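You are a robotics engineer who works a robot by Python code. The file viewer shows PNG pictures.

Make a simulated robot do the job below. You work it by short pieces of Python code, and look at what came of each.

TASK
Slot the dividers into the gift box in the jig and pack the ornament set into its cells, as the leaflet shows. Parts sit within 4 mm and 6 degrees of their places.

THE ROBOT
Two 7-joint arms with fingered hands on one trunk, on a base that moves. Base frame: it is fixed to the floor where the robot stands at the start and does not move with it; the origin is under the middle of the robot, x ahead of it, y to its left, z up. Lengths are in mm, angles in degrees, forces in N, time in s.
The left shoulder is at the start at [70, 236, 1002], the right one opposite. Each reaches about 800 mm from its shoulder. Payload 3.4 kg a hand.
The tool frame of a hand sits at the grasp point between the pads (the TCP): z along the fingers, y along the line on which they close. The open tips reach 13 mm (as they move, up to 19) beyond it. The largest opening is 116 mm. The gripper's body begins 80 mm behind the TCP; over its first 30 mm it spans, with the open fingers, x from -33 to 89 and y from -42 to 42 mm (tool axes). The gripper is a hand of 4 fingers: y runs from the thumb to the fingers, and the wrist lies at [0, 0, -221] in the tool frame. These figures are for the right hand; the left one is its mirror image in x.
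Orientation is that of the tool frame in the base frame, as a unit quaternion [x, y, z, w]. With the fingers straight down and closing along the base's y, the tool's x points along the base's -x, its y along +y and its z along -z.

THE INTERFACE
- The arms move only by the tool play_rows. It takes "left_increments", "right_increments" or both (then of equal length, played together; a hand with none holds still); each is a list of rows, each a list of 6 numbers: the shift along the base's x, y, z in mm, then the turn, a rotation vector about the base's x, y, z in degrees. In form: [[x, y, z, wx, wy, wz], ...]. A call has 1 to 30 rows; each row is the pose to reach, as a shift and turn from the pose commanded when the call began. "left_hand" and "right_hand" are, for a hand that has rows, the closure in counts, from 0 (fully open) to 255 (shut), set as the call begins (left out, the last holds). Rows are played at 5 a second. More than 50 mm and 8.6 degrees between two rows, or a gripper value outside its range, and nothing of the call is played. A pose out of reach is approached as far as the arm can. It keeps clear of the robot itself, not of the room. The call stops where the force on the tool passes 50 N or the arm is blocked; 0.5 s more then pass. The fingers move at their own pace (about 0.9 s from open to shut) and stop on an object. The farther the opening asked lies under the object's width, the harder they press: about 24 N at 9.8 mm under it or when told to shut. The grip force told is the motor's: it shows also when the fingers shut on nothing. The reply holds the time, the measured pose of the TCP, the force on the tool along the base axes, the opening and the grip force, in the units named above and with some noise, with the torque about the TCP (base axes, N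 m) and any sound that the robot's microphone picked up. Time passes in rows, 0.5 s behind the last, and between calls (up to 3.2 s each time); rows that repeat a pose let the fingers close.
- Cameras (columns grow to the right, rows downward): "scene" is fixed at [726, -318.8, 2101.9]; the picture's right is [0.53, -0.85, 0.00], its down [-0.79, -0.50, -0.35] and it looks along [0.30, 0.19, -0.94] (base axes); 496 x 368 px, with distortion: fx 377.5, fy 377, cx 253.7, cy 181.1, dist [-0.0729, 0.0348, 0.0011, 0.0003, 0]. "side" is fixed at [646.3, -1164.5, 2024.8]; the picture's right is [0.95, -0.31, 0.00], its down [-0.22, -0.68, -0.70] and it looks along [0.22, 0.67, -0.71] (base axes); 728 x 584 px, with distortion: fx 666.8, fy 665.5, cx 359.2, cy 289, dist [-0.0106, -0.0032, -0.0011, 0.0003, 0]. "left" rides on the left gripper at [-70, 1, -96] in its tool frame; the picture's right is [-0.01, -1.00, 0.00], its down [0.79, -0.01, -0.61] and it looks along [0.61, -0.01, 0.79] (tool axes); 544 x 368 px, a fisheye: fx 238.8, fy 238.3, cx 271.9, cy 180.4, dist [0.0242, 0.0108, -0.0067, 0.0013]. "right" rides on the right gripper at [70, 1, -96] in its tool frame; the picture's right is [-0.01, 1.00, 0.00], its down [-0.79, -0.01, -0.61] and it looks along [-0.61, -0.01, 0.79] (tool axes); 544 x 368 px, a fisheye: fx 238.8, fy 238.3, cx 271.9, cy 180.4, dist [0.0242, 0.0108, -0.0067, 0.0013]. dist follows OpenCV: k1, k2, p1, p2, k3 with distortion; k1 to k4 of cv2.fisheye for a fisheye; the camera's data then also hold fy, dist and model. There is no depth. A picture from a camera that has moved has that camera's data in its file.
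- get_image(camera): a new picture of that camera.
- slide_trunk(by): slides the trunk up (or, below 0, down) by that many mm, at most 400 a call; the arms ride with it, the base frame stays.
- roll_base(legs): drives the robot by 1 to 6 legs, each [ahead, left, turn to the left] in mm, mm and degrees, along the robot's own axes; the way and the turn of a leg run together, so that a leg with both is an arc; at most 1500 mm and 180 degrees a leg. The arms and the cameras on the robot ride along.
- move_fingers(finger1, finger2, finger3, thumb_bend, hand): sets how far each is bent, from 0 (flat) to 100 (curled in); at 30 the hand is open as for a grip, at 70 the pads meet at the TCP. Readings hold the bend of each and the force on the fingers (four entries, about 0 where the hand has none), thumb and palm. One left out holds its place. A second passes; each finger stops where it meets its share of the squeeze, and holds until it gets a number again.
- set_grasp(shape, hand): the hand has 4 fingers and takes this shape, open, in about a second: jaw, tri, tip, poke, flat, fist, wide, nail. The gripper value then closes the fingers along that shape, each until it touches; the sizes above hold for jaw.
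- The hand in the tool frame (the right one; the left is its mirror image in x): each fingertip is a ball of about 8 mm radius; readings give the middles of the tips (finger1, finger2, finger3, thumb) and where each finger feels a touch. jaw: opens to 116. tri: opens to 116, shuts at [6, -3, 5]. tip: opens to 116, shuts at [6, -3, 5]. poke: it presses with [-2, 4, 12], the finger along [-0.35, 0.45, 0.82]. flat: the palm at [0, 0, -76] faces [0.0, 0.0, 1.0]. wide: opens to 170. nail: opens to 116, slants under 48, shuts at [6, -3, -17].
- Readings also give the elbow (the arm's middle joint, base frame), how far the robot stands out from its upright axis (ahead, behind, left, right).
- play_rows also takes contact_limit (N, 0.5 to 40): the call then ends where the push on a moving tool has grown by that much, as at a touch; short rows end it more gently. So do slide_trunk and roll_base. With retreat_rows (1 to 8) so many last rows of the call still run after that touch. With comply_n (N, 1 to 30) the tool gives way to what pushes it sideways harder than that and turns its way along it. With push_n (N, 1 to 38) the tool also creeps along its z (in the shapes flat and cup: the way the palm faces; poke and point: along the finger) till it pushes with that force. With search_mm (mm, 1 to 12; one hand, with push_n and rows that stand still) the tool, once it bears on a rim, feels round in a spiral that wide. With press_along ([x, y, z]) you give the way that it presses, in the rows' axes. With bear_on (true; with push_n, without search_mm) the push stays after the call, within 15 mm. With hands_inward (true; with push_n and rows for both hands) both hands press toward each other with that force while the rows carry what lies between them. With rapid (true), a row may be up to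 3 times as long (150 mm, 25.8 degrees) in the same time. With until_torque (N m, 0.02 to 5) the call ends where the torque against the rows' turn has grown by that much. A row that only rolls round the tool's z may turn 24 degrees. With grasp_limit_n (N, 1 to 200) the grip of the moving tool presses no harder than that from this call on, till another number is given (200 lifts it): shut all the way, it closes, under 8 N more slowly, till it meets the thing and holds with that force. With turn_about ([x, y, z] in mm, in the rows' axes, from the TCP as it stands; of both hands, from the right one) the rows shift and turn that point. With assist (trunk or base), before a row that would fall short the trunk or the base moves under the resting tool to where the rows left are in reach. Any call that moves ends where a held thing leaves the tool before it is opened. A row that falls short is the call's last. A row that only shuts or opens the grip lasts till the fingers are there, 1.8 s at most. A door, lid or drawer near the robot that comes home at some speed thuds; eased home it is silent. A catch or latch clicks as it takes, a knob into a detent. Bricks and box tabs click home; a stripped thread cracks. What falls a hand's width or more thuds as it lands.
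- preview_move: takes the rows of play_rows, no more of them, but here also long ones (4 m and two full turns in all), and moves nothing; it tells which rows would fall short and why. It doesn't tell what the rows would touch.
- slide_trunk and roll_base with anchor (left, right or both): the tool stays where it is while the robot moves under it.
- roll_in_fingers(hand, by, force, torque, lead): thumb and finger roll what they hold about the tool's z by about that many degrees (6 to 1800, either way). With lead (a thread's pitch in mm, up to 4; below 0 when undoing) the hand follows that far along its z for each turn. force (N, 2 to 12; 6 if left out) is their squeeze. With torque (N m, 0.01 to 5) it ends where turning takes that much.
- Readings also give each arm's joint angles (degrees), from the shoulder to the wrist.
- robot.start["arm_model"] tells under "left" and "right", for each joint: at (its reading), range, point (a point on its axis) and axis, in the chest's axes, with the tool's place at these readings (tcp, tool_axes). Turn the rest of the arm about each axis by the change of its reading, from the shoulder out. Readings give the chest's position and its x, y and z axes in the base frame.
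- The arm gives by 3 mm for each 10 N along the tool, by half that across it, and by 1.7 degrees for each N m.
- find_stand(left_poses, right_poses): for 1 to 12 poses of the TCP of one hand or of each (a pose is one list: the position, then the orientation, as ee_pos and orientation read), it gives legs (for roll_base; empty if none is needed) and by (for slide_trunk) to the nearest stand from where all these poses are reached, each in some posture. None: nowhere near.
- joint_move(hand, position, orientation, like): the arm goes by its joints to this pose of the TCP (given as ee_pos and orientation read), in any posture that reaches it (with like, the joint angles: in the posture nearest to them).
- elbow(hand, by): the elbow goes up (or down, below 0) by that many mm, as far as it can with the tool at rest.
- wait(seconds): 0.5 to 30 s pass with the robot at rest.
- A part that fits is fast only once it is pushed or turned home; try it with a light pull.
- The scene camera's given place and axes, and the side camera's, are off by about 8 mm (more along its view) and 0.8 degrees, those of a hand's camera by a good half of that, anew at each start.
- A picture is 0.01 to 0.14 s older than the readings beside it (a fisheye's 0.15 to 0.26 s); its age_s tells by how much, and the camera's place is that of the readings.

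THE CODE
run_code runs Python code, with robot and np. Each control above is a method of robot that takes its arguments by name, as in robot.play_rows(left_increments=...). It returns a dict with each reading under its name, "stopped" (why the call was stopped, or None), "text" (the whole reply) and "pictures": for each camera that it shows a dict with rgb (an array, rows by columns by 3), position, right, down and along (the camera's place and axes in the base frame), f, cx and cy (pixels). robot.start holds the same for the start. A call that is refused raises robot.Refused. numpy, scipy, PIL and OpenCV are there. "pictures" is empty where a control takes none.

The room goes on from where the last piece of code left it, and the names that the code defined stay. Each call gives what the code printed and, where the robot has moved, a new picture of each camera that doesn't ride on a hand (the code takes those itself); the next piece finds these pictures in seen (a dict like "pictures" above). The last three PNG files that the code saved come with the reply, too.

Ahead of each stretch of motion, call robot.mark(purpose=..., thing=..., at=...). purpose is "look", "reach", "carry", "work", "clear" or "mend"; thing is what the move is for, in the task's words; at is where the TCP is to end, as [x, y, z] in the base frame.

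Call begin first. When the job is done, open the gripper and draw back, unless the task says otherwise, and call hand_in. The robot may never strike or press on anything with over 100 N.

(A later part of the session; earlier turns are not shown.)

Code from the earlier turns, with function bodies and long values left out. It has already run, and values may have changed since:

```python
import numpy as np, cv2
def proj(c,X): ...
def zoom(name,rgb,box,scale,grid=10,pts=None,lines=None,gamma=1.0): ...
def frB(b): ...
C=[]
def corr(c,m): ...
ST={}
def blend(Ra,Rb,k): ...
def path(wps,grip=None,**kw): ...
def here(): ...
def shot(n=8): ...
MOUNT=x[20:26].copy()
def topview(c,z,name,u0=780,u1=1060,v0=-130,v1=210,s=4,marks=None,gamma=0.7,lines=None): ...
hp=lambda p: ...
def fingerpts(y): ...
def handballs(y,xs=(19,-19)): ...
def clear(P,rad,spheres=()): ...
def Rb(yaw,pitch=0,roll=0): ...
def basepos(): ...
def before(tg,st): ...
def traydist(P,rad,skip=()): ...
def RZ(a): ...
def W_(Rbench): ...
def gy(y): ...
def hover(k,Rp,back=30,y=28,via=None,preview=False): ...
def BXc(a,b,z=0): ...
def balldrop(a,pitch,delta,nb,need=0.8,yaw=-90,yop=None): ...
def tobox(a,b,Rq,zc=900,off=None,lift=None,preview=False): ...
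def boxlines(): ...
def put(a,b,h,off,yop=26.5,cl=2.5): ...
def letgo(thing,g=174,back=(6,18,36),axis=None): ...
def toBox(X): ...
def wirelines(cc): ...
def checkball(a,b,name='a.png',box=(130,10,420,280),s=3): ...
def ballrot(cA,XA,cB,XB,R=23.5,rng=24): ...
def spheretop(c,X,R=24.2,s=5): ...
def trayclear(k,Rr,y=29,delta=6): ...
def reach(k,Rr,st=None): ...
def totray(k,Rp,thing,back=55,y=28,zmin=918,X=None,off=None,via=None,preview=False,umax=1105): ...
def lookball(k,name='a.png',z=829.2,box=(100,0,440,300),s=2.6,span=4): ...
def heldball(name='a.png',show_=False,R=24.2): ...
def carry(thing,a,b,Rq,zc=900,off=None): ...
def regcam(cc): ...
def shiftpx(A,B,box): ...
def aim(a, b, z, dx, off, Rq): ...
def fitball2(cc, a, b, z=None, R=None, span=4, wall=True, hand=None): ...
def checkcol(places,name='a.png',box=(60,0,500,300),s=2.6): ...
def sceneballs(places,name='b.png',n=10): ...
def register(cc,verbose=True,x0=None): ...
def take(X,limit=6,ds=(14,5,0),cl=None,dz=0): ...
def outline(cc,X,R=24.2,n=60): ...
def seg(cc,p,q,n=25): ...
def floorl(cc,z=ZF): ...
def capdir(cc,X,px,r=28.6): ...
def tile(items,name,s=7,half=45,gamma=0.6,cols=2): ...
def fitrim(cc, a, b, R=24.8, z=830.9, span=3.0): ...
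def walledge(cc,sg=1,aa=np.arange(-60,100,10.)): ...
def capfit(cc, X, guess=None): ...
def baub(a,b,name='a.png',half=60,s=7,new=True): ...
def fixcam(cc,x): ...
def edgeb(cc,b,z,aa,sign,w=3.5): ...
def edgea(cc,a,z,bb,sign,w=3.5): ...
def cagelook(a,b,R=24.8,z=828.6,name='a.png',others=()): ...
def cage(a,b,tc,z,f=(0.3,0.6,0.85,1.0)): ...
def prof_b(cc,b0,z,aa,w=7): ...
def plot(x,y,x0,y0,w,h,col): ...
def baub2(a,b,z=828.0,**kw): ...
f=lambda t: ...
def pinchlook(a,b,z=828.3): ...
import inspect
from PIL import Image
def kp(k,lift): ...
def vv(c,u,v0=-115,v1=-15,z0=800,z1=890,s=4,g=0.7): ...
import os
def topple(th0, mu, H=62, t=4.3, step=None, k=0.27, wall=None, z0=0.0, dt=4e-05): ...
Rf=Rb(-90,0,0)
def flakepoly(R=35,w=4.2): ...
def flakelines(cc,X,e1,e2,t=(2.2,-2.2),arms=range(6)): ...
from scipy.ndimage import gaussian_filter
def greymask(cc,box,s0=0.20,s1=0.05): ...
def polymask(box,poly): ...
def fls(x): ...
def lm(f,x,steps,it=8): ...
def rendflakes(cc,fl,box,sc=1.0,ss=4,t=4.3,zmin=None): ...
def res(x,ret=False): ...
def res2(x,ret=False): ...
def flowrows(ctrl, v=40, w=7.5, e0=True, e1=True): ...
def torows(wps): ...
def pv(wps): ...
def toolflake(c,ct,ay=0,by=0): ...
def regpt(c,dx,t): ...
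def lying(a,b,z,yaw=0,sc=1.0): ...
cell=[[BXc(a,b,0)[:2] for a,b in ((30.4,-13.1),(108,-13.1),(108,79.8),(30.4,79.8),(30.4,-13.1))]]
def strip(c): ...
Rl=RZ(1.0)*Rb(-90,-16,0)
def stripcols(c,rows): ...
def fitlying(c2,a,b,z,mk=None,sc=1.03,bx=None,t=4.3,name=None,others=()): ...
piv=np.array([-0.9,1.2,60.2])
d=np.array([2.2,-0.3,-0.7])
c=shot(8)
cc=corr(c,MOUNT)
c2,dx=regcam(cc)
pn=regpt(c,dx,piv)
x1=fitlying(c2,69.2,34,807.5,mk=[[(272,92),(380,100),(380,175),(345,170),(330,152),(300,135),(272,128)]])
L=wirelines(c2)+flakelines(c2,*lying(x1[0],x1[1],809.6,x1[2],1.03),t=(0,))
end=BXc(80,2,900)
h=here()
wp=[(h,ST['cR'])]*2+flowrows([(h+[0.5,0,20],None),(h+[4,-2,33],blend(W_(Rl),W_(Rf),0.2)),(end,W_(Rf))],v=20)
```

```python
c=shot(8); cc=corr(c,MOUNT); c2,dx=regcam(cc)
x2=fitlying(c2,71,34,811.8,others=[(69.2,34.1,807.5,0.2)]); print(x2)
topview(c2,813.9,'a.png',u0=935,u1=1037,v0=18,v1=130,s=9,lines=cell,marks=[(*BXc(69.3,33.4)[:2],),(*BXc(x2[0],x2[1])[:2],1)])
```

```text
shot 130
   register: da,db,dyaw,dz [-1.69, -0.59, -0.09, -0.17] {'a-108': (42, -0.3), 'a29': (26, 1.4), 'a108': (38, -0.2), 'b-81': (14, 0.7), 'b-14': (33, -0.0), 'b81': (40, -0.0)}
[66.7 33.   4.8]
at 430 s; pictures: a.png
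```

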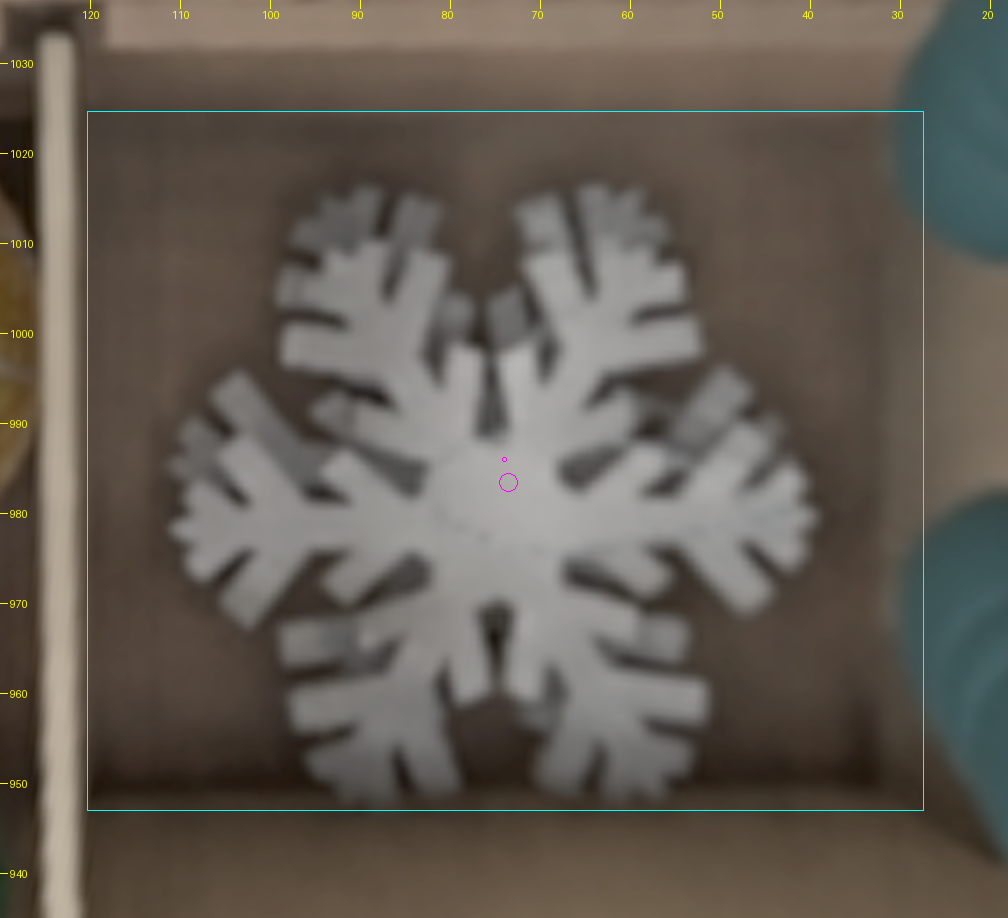

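```python
src=inspect.getsource(topple).replace("def topple(","def topple2(").replace("    for it in range","    mn=0\n    for it in range").replace("        v=v+F*dt;","        mn=min(mn,(p-e*r+n*t/2)[0])\n        v=v+F*dt;").replace("return round(p[0]-r,1),round(np.degrees(th))","return round(float(p[0]-r),1),round(float(mn),1)").replace("int(0.45/dt)","int(0.3/dt)")
exec(src)
for mu in (0.2,0.25,0.3,0.35,0.4,0.5):
    print(mu,[(a,topple2(a,mu,H=64.4,dt=6e-5)) for a in (10,16,22,28)],'wall',topple2(26,mu,H=64.4,wall=-7.4,dt=6e-5))
```

```text
0.2 [(10, (-3.8, -5.9)), (16, (-6.7, -7.8)), (22, (-12.7, -12.9)), (28, (-13.2, -13.3))] wall (-2.1, -5.3)
0.25 [(10, (-1.0, -3.2)), (16, (-2.6, -4.2)), (22, (-6.5, -7.4)), (28, (-10.6, -10.8))] wall (-2.7, -4.9)
0.3 [(10, (1.0, -1.5)), (16, (0.2, -2.0)), (22, (-1.7, -3.3)), (28, (-6.8, -7.5))] wall (-4.9, -5.9)
0.35 [(10, (2.3, -0.5)), (16, (1.8, -0.8)), (22, (0.8, -1.4)), (28, (-1.6, -3.1))] wall (-0.5, -2.2)
0.4 [(10, (2.6, -0.1)), (16, (2.4, -0.2)), (22, (2.0, -0.4)), (28, (1.0, -1.0))] wall (1.4, -0.7)
0.5 [(10, (2.5, -0.1)), (16, (2.4, -0.1)), (22, (2.2, -0.1)), (28, (1.9, -0.1))] wall (2.0, -0.1)
at 430 s; pictures: none, as the robot has not moved
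```

```python
def fitstack(c2,init,zs,sc=1.03,t=4.3,mk=None,name=None,fix=()):
    X=BXc(69,34,zs[-1]); uv=proj(c2,frB([X+[da,db,0] for da in (-42,0,42) for db in (-46,0,46)]))
    bx=(int(uv[:,0].min()),max(0,int(uv[:,1].min())),int(uv[:,0].max()),int(uv[:,1].max()))
    g=c2['rgb'][bx[1]:bx[3],bx[0]:bx[2]].astype(float); B=g[...,2]
    good=~cv2.dilate((g[...,2]>g[...,0]*1.12).astype(np.uint8),np.ones((7,7))).astype(bool)
    if mk is not None: good&=polymask(bx,mk)
    init=np.array(init,float); n=len(init); fr=[i for i in range(n) if i not in fix]
    ren=lambda P:[rendflakes(c2,[lying(p[0],p[1],z,p[2])],bx,sc,t=t) for p,z in zip(P,zs)]
    near=good&(gaussian_filter(np.max(ren(init),0),2.0)>0.06); yy,xx=np.mgrid[:B.shape[0],:B.shape[1]]/50.-1
    def rs(x,ret=False):
        P=init.copy(); P[fr]=x.reshape(-1,3); M=ren(P); vis=[]; rest=np.ones_like(B)
        for m in M[::-1]: vis.append(rest*m); rest=rest*(1-m)
        vis=[gaussian_filter(q,0.9) for q in vis+[rest]]
        A=np.stack([q*w for q in vis for w in (1+0*xx,xx,yy,xx*xx,yy*yy,xx*yy)],-1)
        co=np.linalg.lstsq(A[near],B[near],rcond=1e-5)[0]
        return (A@co*near,P) if ret else ((A@co-B)[near])/30
    x=lm(rs,init[fr].ravel(),[.3,.3,.4]*len(fr),8); m,P=rs(x,True)
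    if name: Image.fromarray(np.clip(np.hstack([m,B])/B.max()*255,0,255).astype(np.uint8)).resize((m.shape[1]*12,m.shape[0]*6),Image.BICUBIC).save(name)
    print('   flakes',np.round(P,1).tolist(),'rms %.2f'%(rs(x).std()*30)); return P
P2=fitstack(c2,[(68,34.5,0),(62.4,34.5,1)],[807.5,811.8],name='a.png')
print(fingerpts(42)[[0,7,15,23]])
```

```text
flakes [[68.1, 34.6, 0.6], [62.1, 34.2, 1.2]] rms 13.24
[[ 42.    4.8   8. ]
 [ 45.5 -11.7   8.3]
 [ 58.1 -33.3  10.5]
 [ 29.  -78.5  12. ]]
at 430 s; pictures: a.png
```

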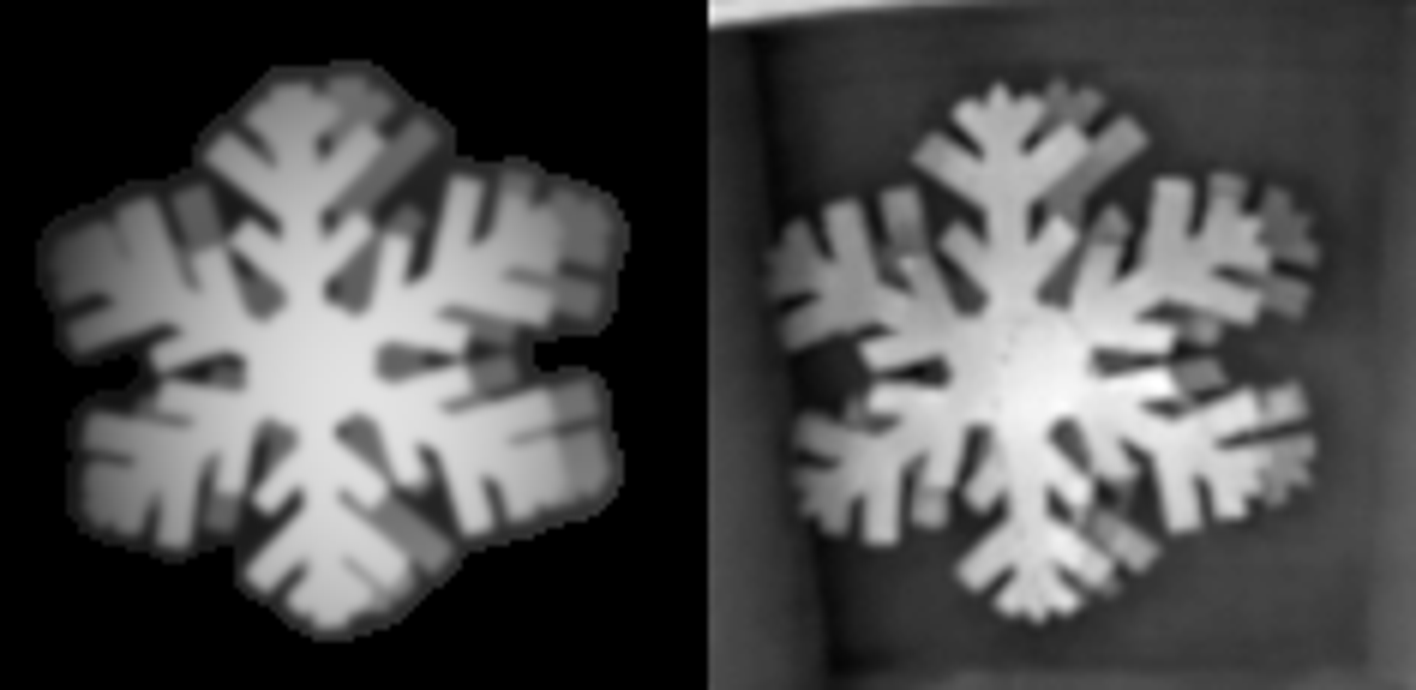

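```python
DXB=np.array([-1.2,0.0,0.3]); offd=np.array([0,42,4.8])
tg=BXc(62.1,34.2,813.9+7+4)+DXB-Rf.apply(offd); h=here()
wp=flowrows([(tg+[4,-2,72],W_(Rf)),(tg+[0,0,50],W_(Rf)),(tg,W_(Rf))],v=26)
HB=handballs(42)
print([round(clear(toBox(p+Rf.apply(HB[:,:3])-DXB),HB[:,3]),1) for p,_ in wp])
robot.mark(purpose='mend',thing='snowflake',at=frB(tg+[5,0,-4]).tolist())
r=path(wp,grip=gy(42))
```

```text
[np.float64(30.8), np.float64(32.0), np.float64(36.6), np.float64(27.3), np.float64(18.6), np.float64(17.4), np.float64(10.6)]
t 432.1 stop None | est [935.4  74.2 829.7] [-89.9, 0.12, -0.29] meas [935.4  74.  829.6] F [ 0.7 -0.2  0.2] M [0.02, 0.01, -0.01] gap 68.9 grip 0.2 ff [0.0, 0.0, 0.0, 0.1, 0.1, 0.1]
   tips [[18.8, 42.4, 5.6], [-18.9, 41.0, 6.3], [-18.8, -41.5, 5.5], [18.8, -41.9, 4.6]] q [55.1, 53.7, -62.5, 99.6, 70.0, -91.8, 85.0] chest 1146.6 base [410.8 -67.9] 44.3
at 432 s; pictures: scene, side
```

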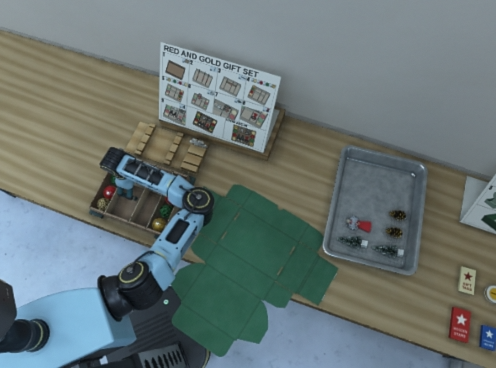

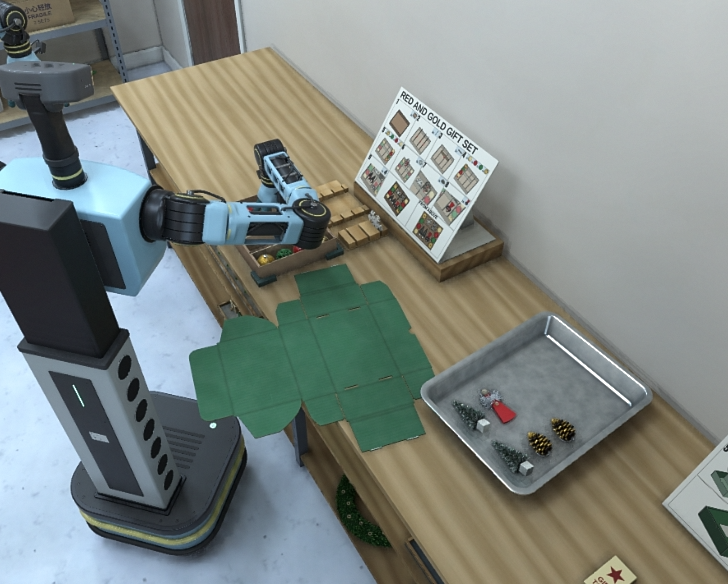

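```python
c=shot(8); cc=corr(c,MOUNT); c2,dx=regcam(cc); print('tips',[regpt(c,dx,t) for t in c['tips']])
L=wirelines(c2)+flakelines(c2,*lying(62.1,34.2,813.9,1.2,1.03),t=(0,))
zoom('a.png',cc['rgb'],(230,30,470,250),5,grid=10,gamma=0.6,lines=L)
```

```text
shot 131
   register: da,db,dyaw,dz [-1.89, 0.36, -0.24, -0.68] {'a-108': (27, -0.5), 'a29': (35, 1.0), 'a108': (18, -0.5), 'b-14': (24, 0.0), 'b81': (48, 0.0)}
tips [array([ 62.9,  52.5, 824.8]), array([ 61.7,  14.8, 824.3]), array([-20.8,  14.4, 824.9]), array([-21.4,  52. , 825.6])]
at 432 s; pictures: a.png
```

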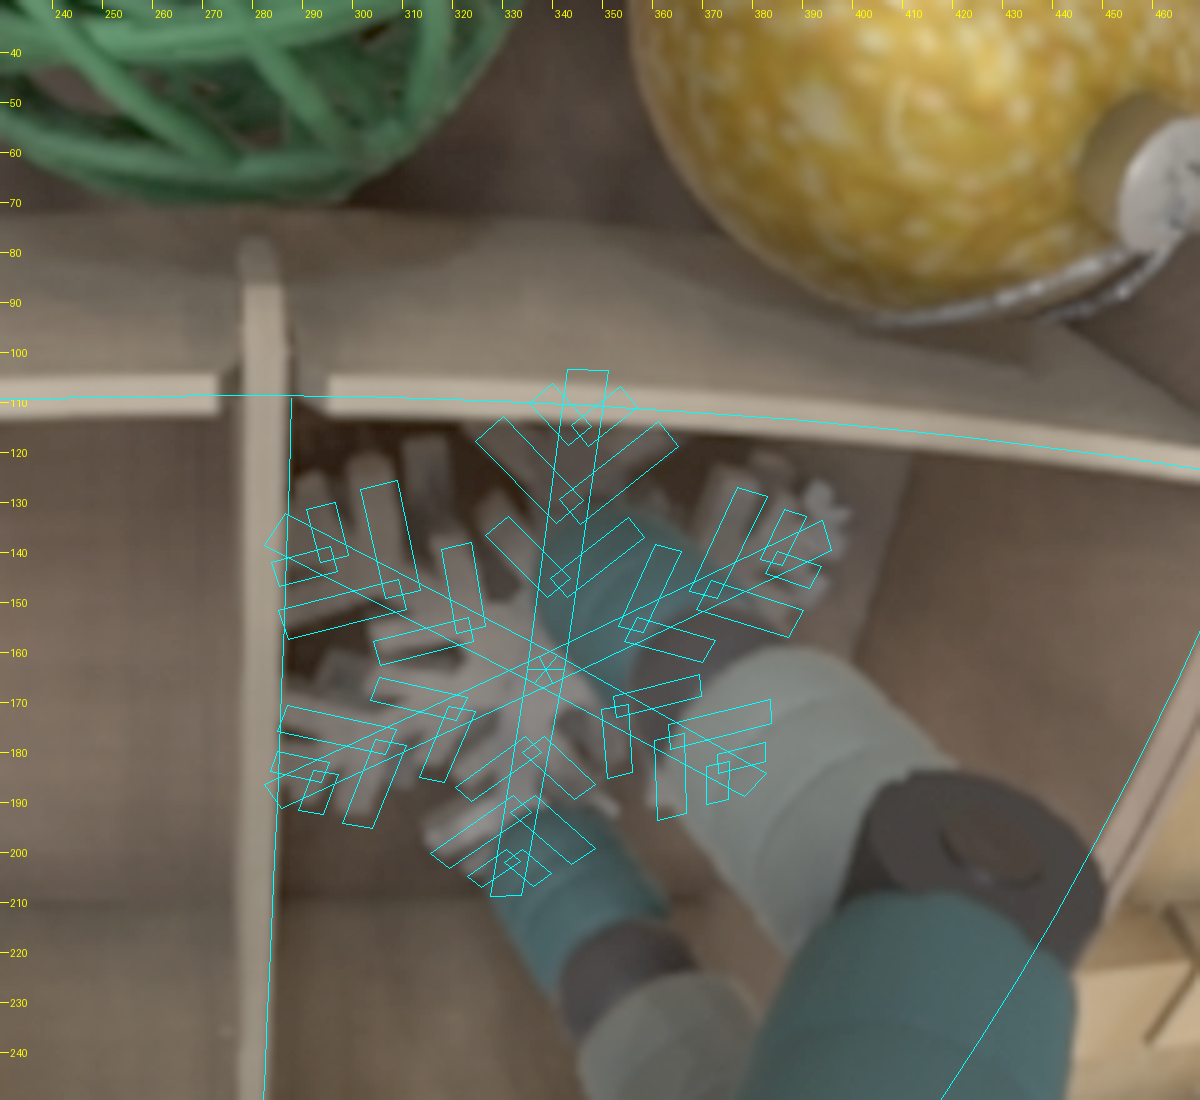

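```python
h=here()
r=path([(h+[-0.6,0.5,-2.4],W_(Rf)),(h+[-0.8,0.7,-4.0],W_(Rf))]); print(r.get('right_touch'))
for i in range(3):
    if min(r['right_finger forces'][:2])>0.25 or max(r['right_finger forces'][:2])>1.5: break
    r=path([(here()+[0,0,-0.8],W_(Rf))]); print(r.get('right_touch'))
```

```text
t 432.8 stop None | est [934.   75.7 827.2] [-89.98, 0.03, -0.14] meas [933.7  76.  827.8] F [-0.3 -0.1  0.4] M [-0.01, 0.02, -0.01] gap 68.9 grip 0.0 ff [0.1, 0.1, 0.1, 0.1, 0.0, 0.1]
   tips [[18.8, 42.4, 5.6], [-18.9, 41.0, 6.3], [-18.8, -41.5, 5.5], [18.8, -41.9, 4.6]] q [55.0, 53.3, -62.6, 99.4, 69.7, -91.6, 85.1] chest 1146.6 base [410.8 -67.9] 44.3
None
t 433.2 stop None | est [934.5  75.5 825.9] [-89.88, -0.03, 0.05] meas [934.5  75.5 826. ] F [ 0.3 -0.1 -0.3] M [0.0, 0.0, 0.02] gap 68.9 grip 0.0 ff [0.1, 0.0, 0.1, 0.1, 0.1, 0.0]
   tips [[18.8, 42.4, 5.6], [-18.9, 41.0, 6.3], [-18.8, -41.5, 5.5], [18.8, -41.9, 4.6]] q [54.6, 53.6, -62.5, 99.5, 69.8, -91.0, 85.0] chest 1146.6 base [410.8 -67.9] 44.3
None
t 433.6 stop None | est [934.1  75.9 825.5] [-89.94, -0.08, 0.08] meas [934.   76.1 825.7] F [-0.1  0.1  0.2] M [-0.0, -0.06, 0.0] gap 68.9 grip 0.1 ff [0.1, 1.2, 0.0, 0.0, 0.0, 0.0]
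   tips [[18.8, 42.4, 5.6], [-18.9, 41.0, 6.3], [-18.8, -41.5, 5.5], [18.8, -41.9, 4.6]] q [54.5, 53.6, -62.5, 99.4, 69.7, -90.8, 85.0] chest 1146.6 base [410.8 -67.9] 44.3
[None, [-18.8, 46.4, 12.7], None, None]
t 433.9 stop None | est [934.   76.  825.2] [-89.94, -0.02, 0.1] meas [933.8  76.1 825.6] F [ 0.1 -0.5  1.2] M [-0.0, -0.1, 0.0] gap 69.0 grip 0.0 ff [0.5, 1.2, 0.1, 0.0, 0.0, 0.0]
   tips [[18.8, 42.4, 5.6], [-18.9, 41.0, 6.3], [-18.8, -41.5, 5.5], [18.8, -41.9, 4.6]] q [54.5, 53.5, -62.5, 99.5, 69.6, -90.8, 85.0] chest 1146.7 base [410.8 -67.9] 44.3
[[17.1, 45.8, 12.6], [-17.7, 47.7, 12.5], None, None]
at 434 s; pictures: scene, side
```

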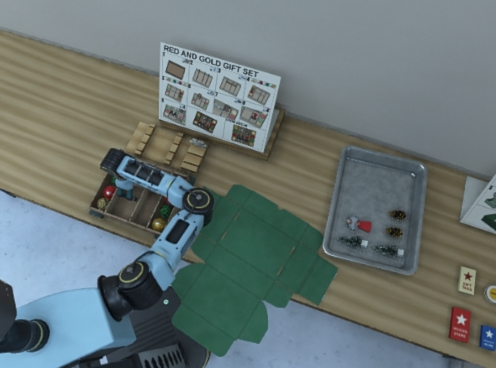

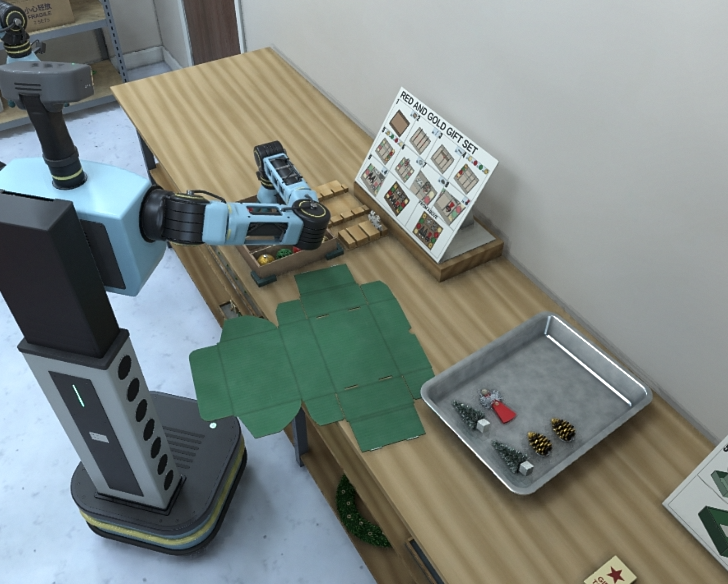

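```python
h=here()
r=path([(h+np.array([6.0,-0.4,-0.2])*k,W_(Rf)) for k in (0.25,0.6,0.88,1.0)]); print(r.get('right_touch'))
```

```text
t 435.3 stop None | est [940.1  75.5 824.5] [-89.86, 0.12, 0.1] meas [940.1  75.5 823.9] F [ 0.3 -0.1  4.3] M [-0.06, -0.22, 0.0] gap 68.6 grip 0.1 ff [0.2, 4.0, 0.0, 0.1, 0.1, 0.0]
   tips [[18.8, 42.4, 5.6], [-18.9, 41.0, 6.3], [-18.8, -41.5, 5.5], [18.8, -41.9, 4.6]] q [54.6, 53.5, -62.4, 98.3, 69.5, -90.6, 83.8] chest 1147.2 base [410.8 -67.8] 44.3
[None, [-19.0, 46.0, 13.4], None, None]
at 435 s; pictures: scene, side
```

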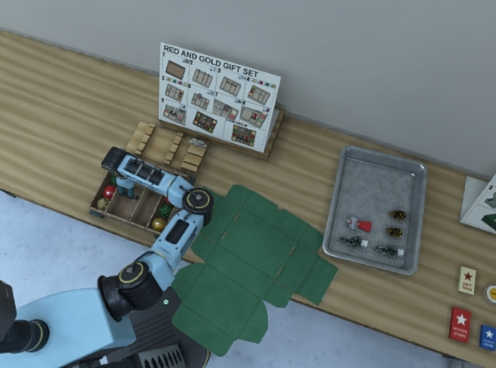

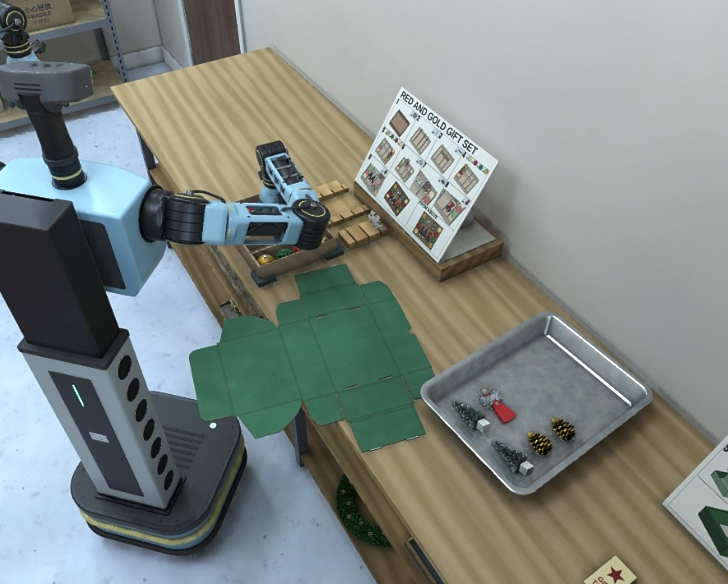

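```python
c=shot(8); cc=corr(c,MOUNT); c2,dx=regcam(cc); print('tips',[regpt(c,dx,t) for t in c['tips']])
c2a=regcam(corr(C[131],MOUNT))[0]
topview(c2a,813,'_t.png',u0=935,u1=1037,v0=18,v1=130,s=7,lines=cell,marks=[(*BXc(69.3,33.4)[:2],)],gamma=0.6); A=np.array(Image.open('_t.png'))
topview(c2,813,'_t.png',u0=935,u1=1037,v0=18,v1=130,s=7,lines=cell,marks=[(*BXc(69.3,33.4)[:2],)],gamma=0.6); B=np.array(Image.open('_t.png')); os.remove('_t.png')
Image.fromarray(np.hstack([A,B])).save('a.png')
```

```text
shot 132
   register: da,db,dyaw,dz [-1.6, 0.57, -0.27, 1.97] {'a-108': (25, -0.6), 'a29': (34, 0.8), 'a108': (18, -0.2), 'b-14': (23, 0.4), 'b81': (43, -0.1)}
tips [array([ 67.3,  53.6, 817.1]), array([ 66.1,  15.9, 816.3]), array([-16.4,  15.4, 816.9]), array([-17. ,  53. , 817.9])]
   register: da,db,dyaw,dz [-1.89, 0.36, -0.24, -0.68] {'a-108': (27, -0.5), 'a29': (35, 1.0), 'a108': (18, -0.5), 'b-14': (24, 0.0), 'b81': (48, 0.0)}
at 435 s; pictures: a.png
```

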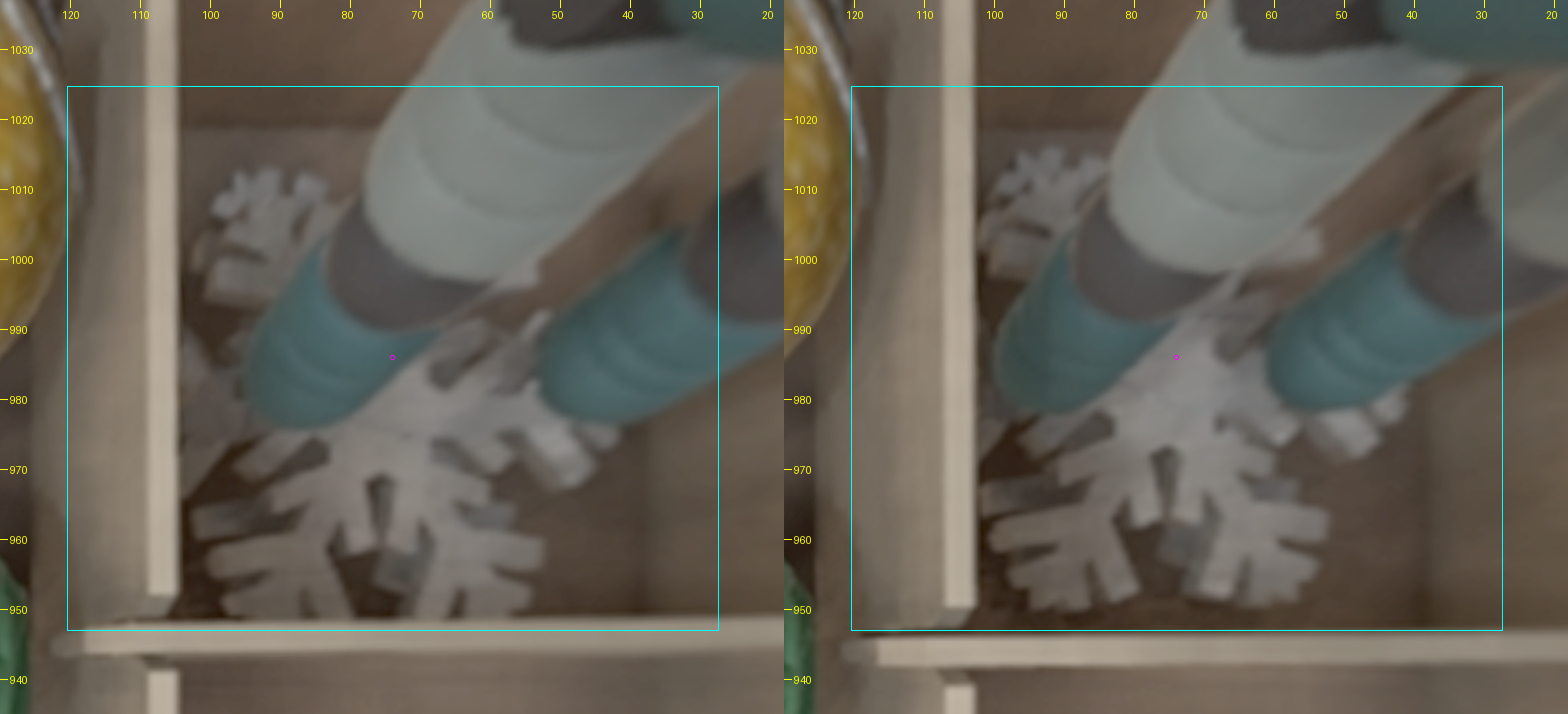

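```python
h=here(); Rd=Rb(-90,0,-1.1)
r=path([(h+np.array([9.5*k,-0.3*k,0.6*min(1,k*3)]),blend(W_(Rf),W_(Rd),min(1,k*3))) for k in (0.15,0.4,0.65,0.88,1.0)],contact_limit=8); print(r.get('right_touch'))
```

```text
t 437.1 stop None | est [949.3  75.4 825.5] [-89.88, 0.29, -1.06] meas [949.2  75.5 825.4] F [-1.2 -0.4  3.1] M [0.06, -0.17, 0.05] gap 68.7 grip 0.1 ff [3.9, 0.1, 0.0, 0.0, 0.1, 0.1]
   tips [[18.8, 42.4, 5.6], [-18.9, 41.0, 6.3], [-18.8, -41.5, 5.5], [18.8, -41.9, 4.6]] q [55.5, 52.4, -62.7, 95.8, 69.2, -91.7, 82.4] chest 1147.2 base [410.8 -67.9] 44.3
[[22.1, 45.6, 12.2], None, None, None]
at 437 s; pictures: scene, side
```

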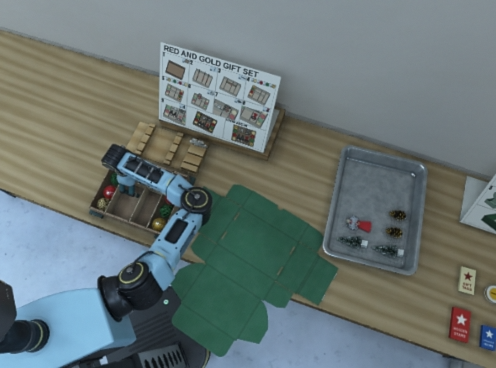

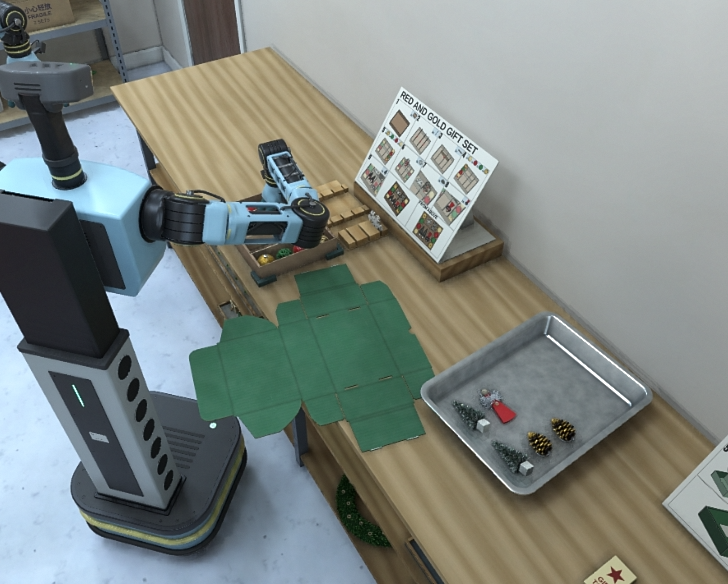

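```python
def cmp2(i0,i1,z=813,s=7):
    out=[]
    for i in (i0,i1):
        c2_=regcam(corr(C[i],MOUNT))[0]; topview(c2_,z,'_t.png',u0=935,u1=1037,v0=18,v1=130,s=s,lines=cell,marks=[(*BXc(69.3,33.4)[:2],)],gamma=0.6); out.append(np.array(Image.open('_t.png')))
    os.remove('_t.png'); Image.fromarray(np.hstack(out)).save('a.png')
c=shot(8); cc=corr(c,MOUNT); c2,dx=regcam(cc); print('tips',[regpt(c,dx,t) for t in c['tips']]); cmp2(-2,-1)
```

```text
shot 133
   register: da,db,dyaw,dz [-1.22, 0.97, -0.32, 2.51] {'a-108': (27, -0.3), 'a29': (35, 1.0), 'a108': (15, -0.3), 'b-14': (19, 0.4), 'b81': (43, -0.1)}
tips [array([ 76. ,  53.1, 817.2]), array([ 74.9,  15.4, 817.2]), array([ -7.6,  14.9, 817.6]), array([ -8.3,  52.5, 817.8])]
   register: da,db,dyaw,dz [-1.6, 0.57, -0.27, 1.97] {'a-108': (25, -0.6), 'a29': (34, 0.8), 'a108': (18, -0.2), 'b-14': (23, 0.4), 'b81': (43, -0.1)}
   register: da,db,dyaw,dz [-1.22, 0.97, -0.32, 2.51] {'a-108': (27, -0.3), 'a29': (35, 1.0), 'a108': (15, -0.3), 'b-14': (19, 0.4), 'b81': (43, -0.1)}
at 437 s; pictures: a.png
```

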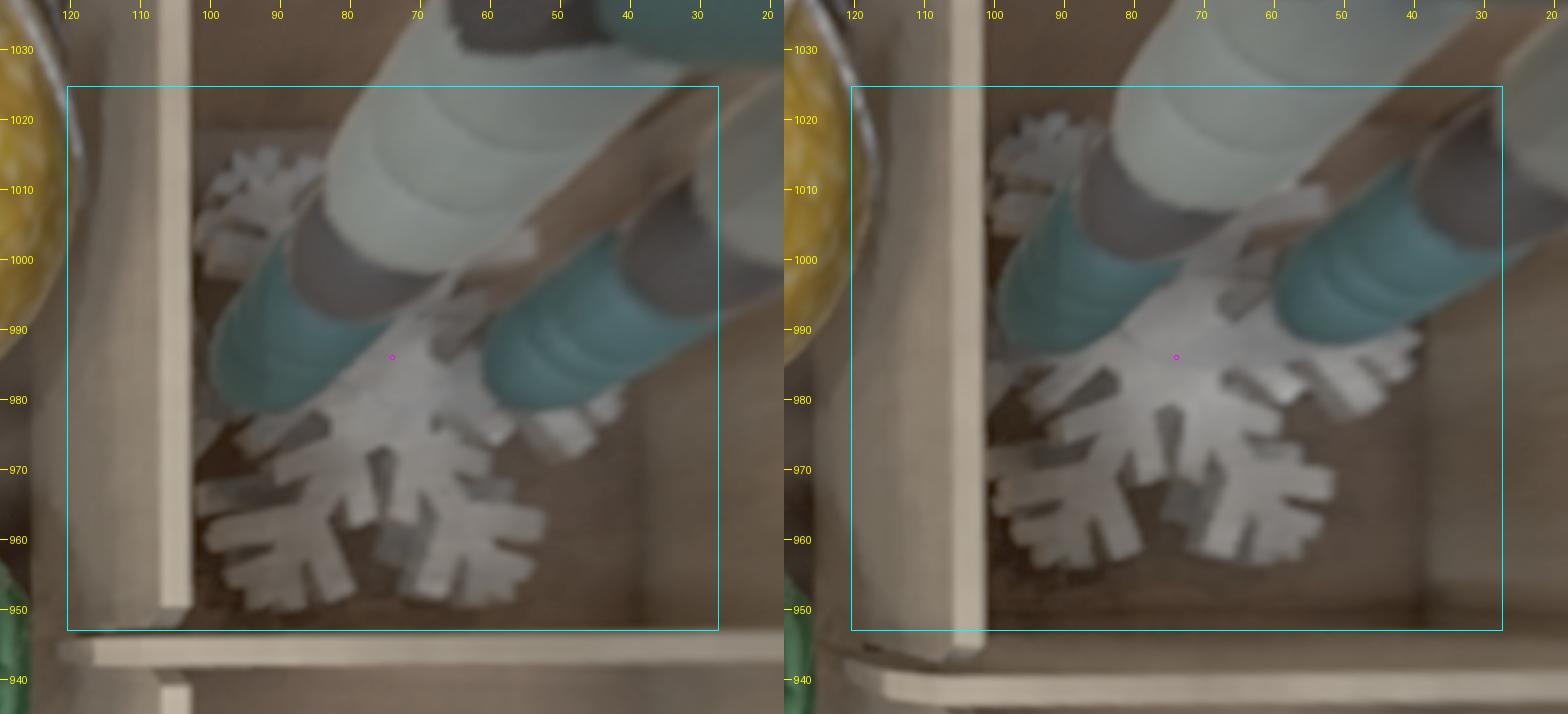

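```python
h=here(); od=np.array([0,44,10]); P0=h+Rd.apply(od); Rd2=Rb(-90,3.5,-0.6)
def dp(k,d,Ra,Rb_): Rr=blend(Ra,Rb_,min(1,k*1.3)); return (P0+np.array(d)*k-Rr.apply(od),W_(Rr))
r=path([dp(k,[4.6,0,0.1],Rd,Rd2) for k in (0.25,0.6,0.88,1.0)],contact_limit=8); print(r.get('right_touch'))
```

```text
t 438.4 stop None | est [952.7  74.8 822. ] [-90.07, 3.51, -0.57] meas [952.3  74.6 822.1] F [-0.8 -0.2  0.9] M [-0.01, -0.03, 0.03] gap 69.3 grip 0.1 ff [0.9, 0.1, 0.1, 0.0, 0.1, 0.0]
   tips [[18.3, 43.3, 4.6], [-18.9, 41.0, 6.3], [-18.8, -41.5, 5.5], [18.8, -41.9, 4.6]] q [55.0, 53.2, -63.3, 98.0, 66.1, -90.5, 84.3] chest 1146.2 base [410.8 -67.9] 44.3
[[23.4, 47.1, 13.7], None, None, None]
at 438 s; pictures: scene, side
```

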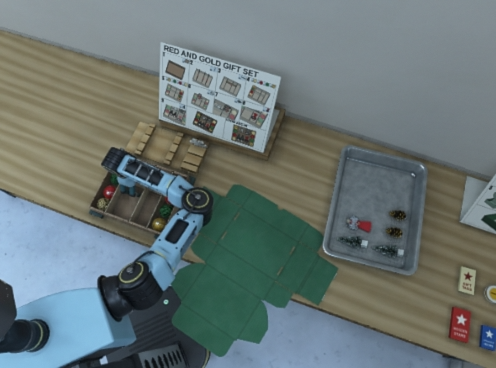

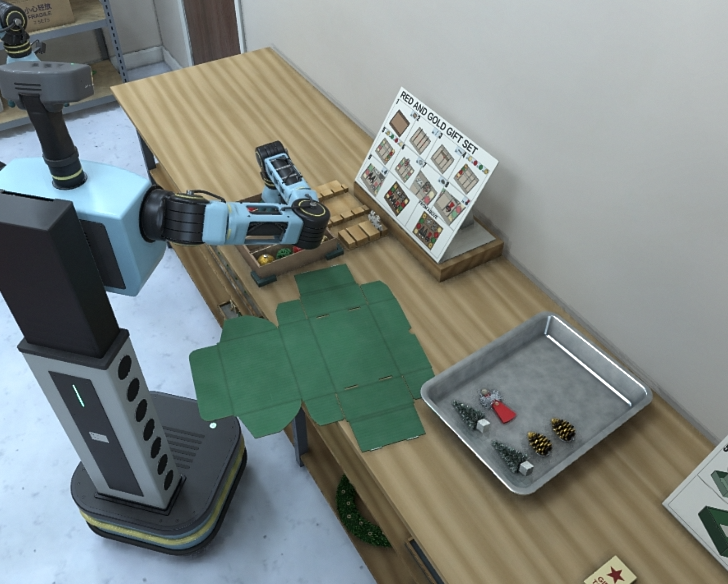

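```python
c=shot(8); cc=corr(c,MOUNT); c2,dx=regcam(cc); print('tips',[regpt(c,dx,t) for t in c['tips']]); cmp2(-2,-1)
```

```text
shot 134
   register: da,db,dyaw,dz [-0.34, 0.21, -0.37, 1.5] {'a-108': (24, -0.9), 'a29': (33, 1.4), 'a108': (16, -0.2), 'b-14': (24, 0.3), 'b81': (34, -0.2)}
tips [array([ 79.7,  52.8, 818.4]), array([ 77.7,  15.6, 817. ]), array([ -4.7,  15.2, 812.7]), array([ -5.4,  52.8, 813.2])]
   register: da,db,dyaw,dz [-1.22, 0.97, -0.32, 2.51] {'a-108': (27, -0.3), 'a29': (35, 1.0), 'a108': (15, -0.3), 'b-14': (19, 0.4), 'b81': (43, -0.1)}
   register: da,db,dyaw,dz [-0.34, 0.21, -0.37, 1.5] {'a-108': (24, -0.9), 'a29': (33, 1.4), 'a108': (16, -0.2), 'b-14': (24, 0.3), 'b81': (34, -0.2)}
at 438 s; pictures: a.png
```

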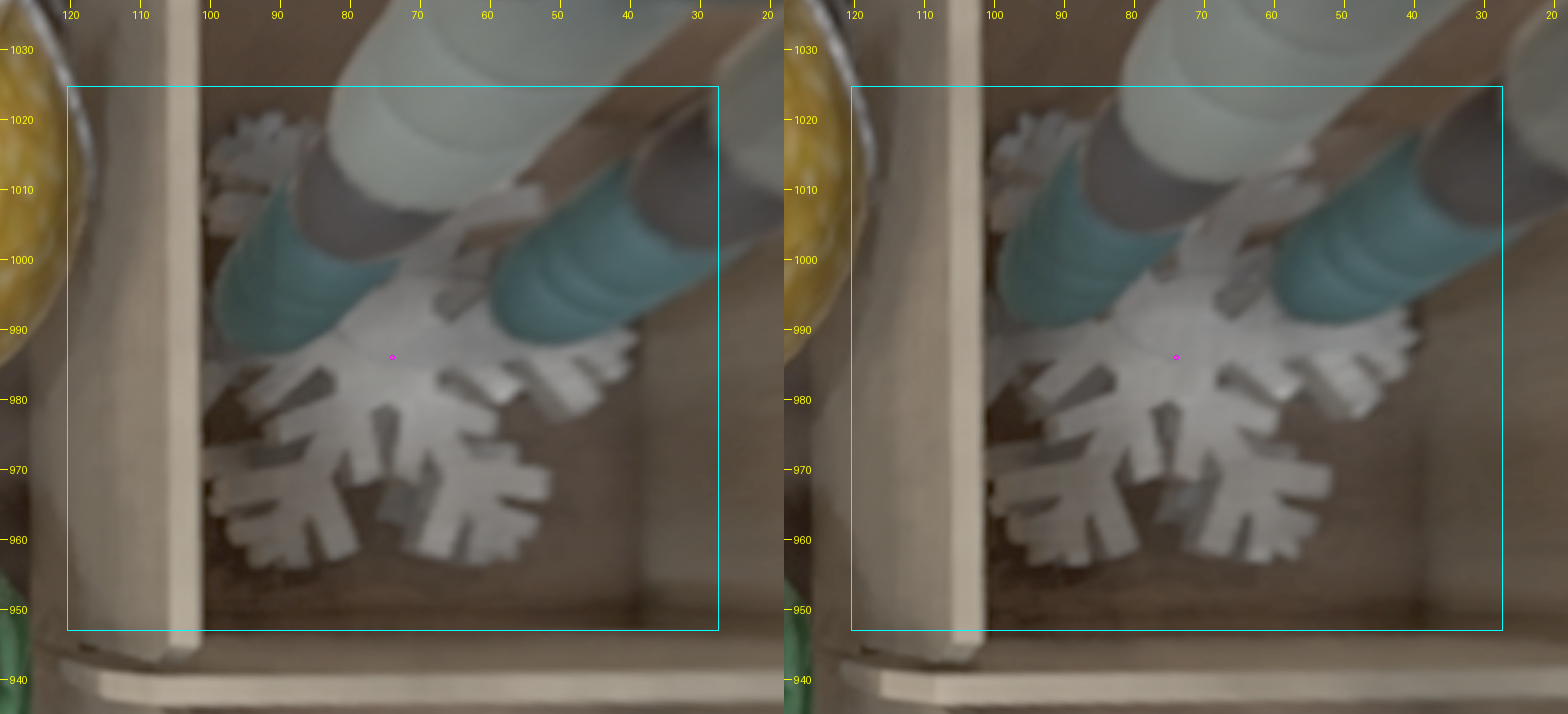

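```python
h=here(); Tm=np.mean([regpt(c,dx,t) for t in c['tips'][:2]],0); print(Tm)
od0=np.mean(c['tips'][:2],0); P0=h+Rd2.apply(od0)
Rd3=Rb(-90,1.5,-0.4); od=np.array([0,61,5.0])
P1=P0+np.array([72.0-Tm[0],34.3-Tm[1],1.5])
tg=P1-Rd3.apply(od); print(tg-h)
wp=[(h+(tg-h)*0.25+[0,0,3.5],W_(Rd2)),(h+(tg-h)*0.7+[0,0,3],W_(Rd3)),(tg+[0,0,1],W_(Rd3)),(tg,W_(Rd3))]
r=path([(h+[-2,0,3.0],W_(Rd2))],quiet=True)
r=path([(h+(tg-h)*0.55+[0,0,3.5],W_(Rd3)),(h+(tg-h)*0.9+[0,0,3],W_(Rd3)),(tg+[0,0,1.5],W_(Rd3)),(tg,W_(Rd3))],grip=gy(61)); print(r.get('right_touch'))
```

```text
[ 78.7  34.2 817.7]
[-25.4  -0.2   2. ]
t 440.3 stop None | est [928.1  74.9 823.6] [-90.06, 1.58, -0.53] meas [928.3  74.9 823.3] F [ 0.7 -1.   0. ] M [0.01, 0.02, 0.01] gap 107.3 grip 0.0 ff [0.1, 0.0, 0.1, 0.0, 0.1, 0.0]
   tips [[18.9, 60.8, 4.6], [-19.2, 61.2, 5.0], [-19.4, -61.5, 6.1], [17.9, -61.6, 5.6]] q [54.0, 53.5, -62.8, 101.6, 67.6, -91.6, 87.3] chest 1146.2 base [410.8 -67.9] 44.3
None
at 440 s; pictures: scene, side
```

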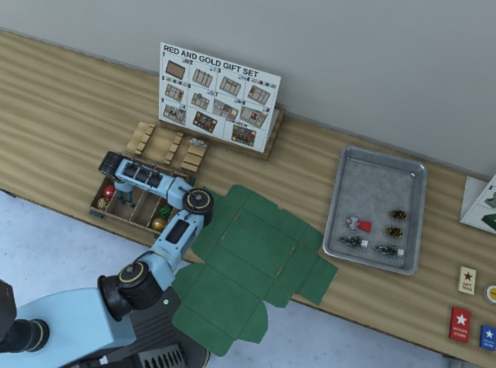

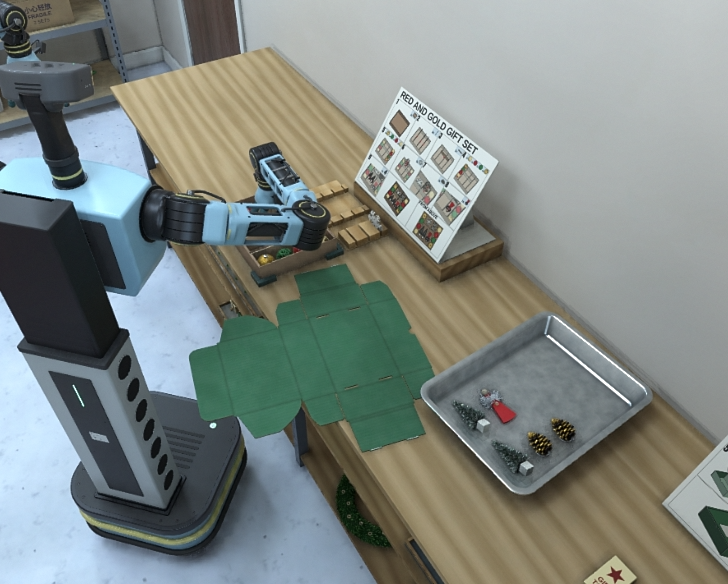

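```python
c=shot(8); cc=corr(c,MOUNT); c2,dx=regcam(cc); print('tips',[regpt(c,dx,t) for t in c['tips']]); cmp2(-2,-1)
```

```text
shot 135
   register: da,db,dyaw,dz [-2.21, 0.85, -0.16, 0.93] {'a-108': (25, -0.3), 'a29': (33, 0.7), 'a108': (16, -0.8), 'b-14': (25, 0.1), 'b81': (48, -0.0)}
tips [array([ 74.5,  52.6, 819.5]), array([ 75. ,  14.5, 819.5]), array([-47.6,  14. , 815. ]), array([-47.8,  51.3, 815.2])]
   register: da,db,dyaw,dz [-0.34, 0.21, -0.37, 1.5] {'a-108': (24, -0.9), 'a29': (33, 1.4), 'a108': (16, -0.2), 'b-14': (24, 0.3), 'b81': (34, -0.2)}
   register: da,db,dyaw,dz [-2.21, 0.85, -0.16, 0.93] {'a-108': (25, -0.3), 'a29': (33, 0.7), 'a108': (16, -0.8), 'b-14': (25, 0.1), 'b81': (48, -0.0)}
at 440 s; pictures: a.png
```

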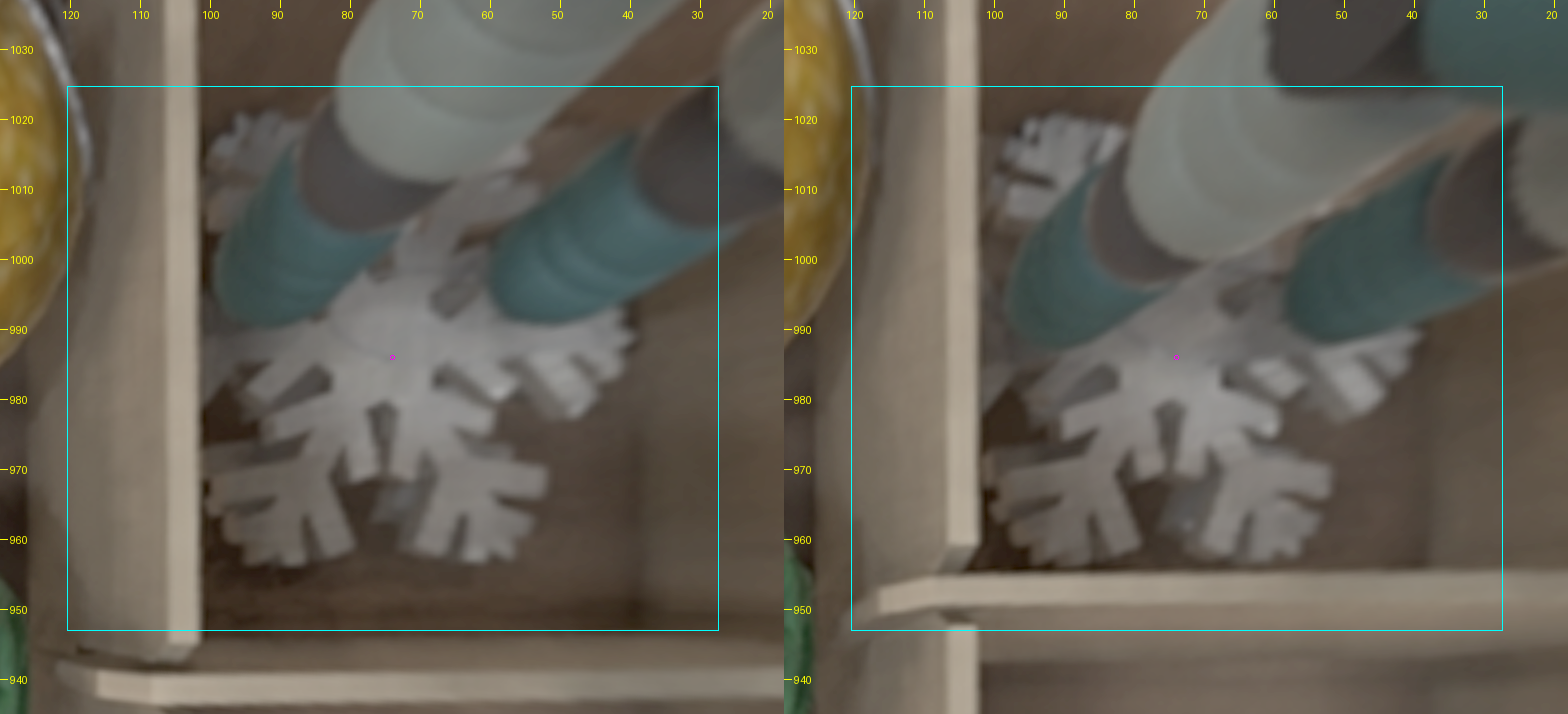

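```python
h=here()
r=path([(h+[-2.0,0.6,-0.8],W_(Rd3)),(h+[-2.4,0.7,-2.2],W_(Rd3))]); print(r.get('right_touch'))
for i in range(3):
    if sum(r['right_finger forces'][:2])>1.2: break
    r=path([(here()+[0,0,-0.9],W_(Rd3))]); print(r.get('right_touch'))
h=here()
r=path([(h+np.array([5.5,0,0])*k,W_(Rd3)) for k in (0.3,0.7,1.0)],contact_limit=6); print(r.get('right_touch'))
```

```text
t 440.9 stop None | est [926.1  76.2 821.9] [-90.03, 1.59, -0.55] meas [926.4  76.4 822.1] F [ 0.2 -0.3  1.5] M [0.04, -0.06, 0.0] gap 107.4 grip 0.1 ff [0.7, 0.3, 0.0, 0.1, 0.1, 0.0]
   tips [[18.9, 60.8, 4.6], [-19.2, 61.2, 5.0], [-19.4, -61.5, 6.1], [17.9, -61.6, 5.6]] q [53.8, 53.3, -62.9, 101.7, 67.4, -91.5, 87.6] chest 1146.2 base [410.8 -67.9] 44.3
[[19.3, 61.8, 11.5], None, None, None]
t 441.2 stop None | est [925.9  75.9 821.9] [-90.06, 1.65, -0.55] meas [925.9  76.  822. ] F [0.1 0.2 2.6] M [0.02, -0.14, 0.0] gap 107.4 grip 0.0 ff [1.3, 0.7, 0.0, 0.0, 0.0, 0.1]
   tips [[18.9, 60.8, 4.6], [-19.2, 61.2, 5.0], [-19.4, -61.5, 6.1], [17.9, -61.6, 5.6]] q [53.7, 53.4, -63.0, 101.9, 67.2, -91.4, 87.7] chest 1146.3 base [410.8 -67.9] 44.3
[[19.1, 60.3, 11.9], [-19.9, 61.2, 12.0], None, None]
t 442.2 stop None | est [931.3  75.3 822.1] [-90.05, 1.54, -0.37] meas [931.4  75.1 821.9] F [-0.9  0.3  5.3] M [-0.01, -0.25, -0.06] gap 107.3 grip 0.1 ff [2.4, 1.8, 0.0, 0.1, 0.0, 0.1]
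   tips [[18.9, 60.8, 4.6], [-19.2, 61.2, 5.0], [-19.4, -61.5, 6.1], [17.9, -61.6, 5.6]] q [53.7, 53.4, -62.7, 100.7, 67.6, -91.0, 86.6] chest 1146.6 base [410.8 -67.9] 44.3
[[19.0, 60.8, 11.7], [-19.1, 61.1, 10.6], None, None]
at 443 s; pictures: scene, side
```

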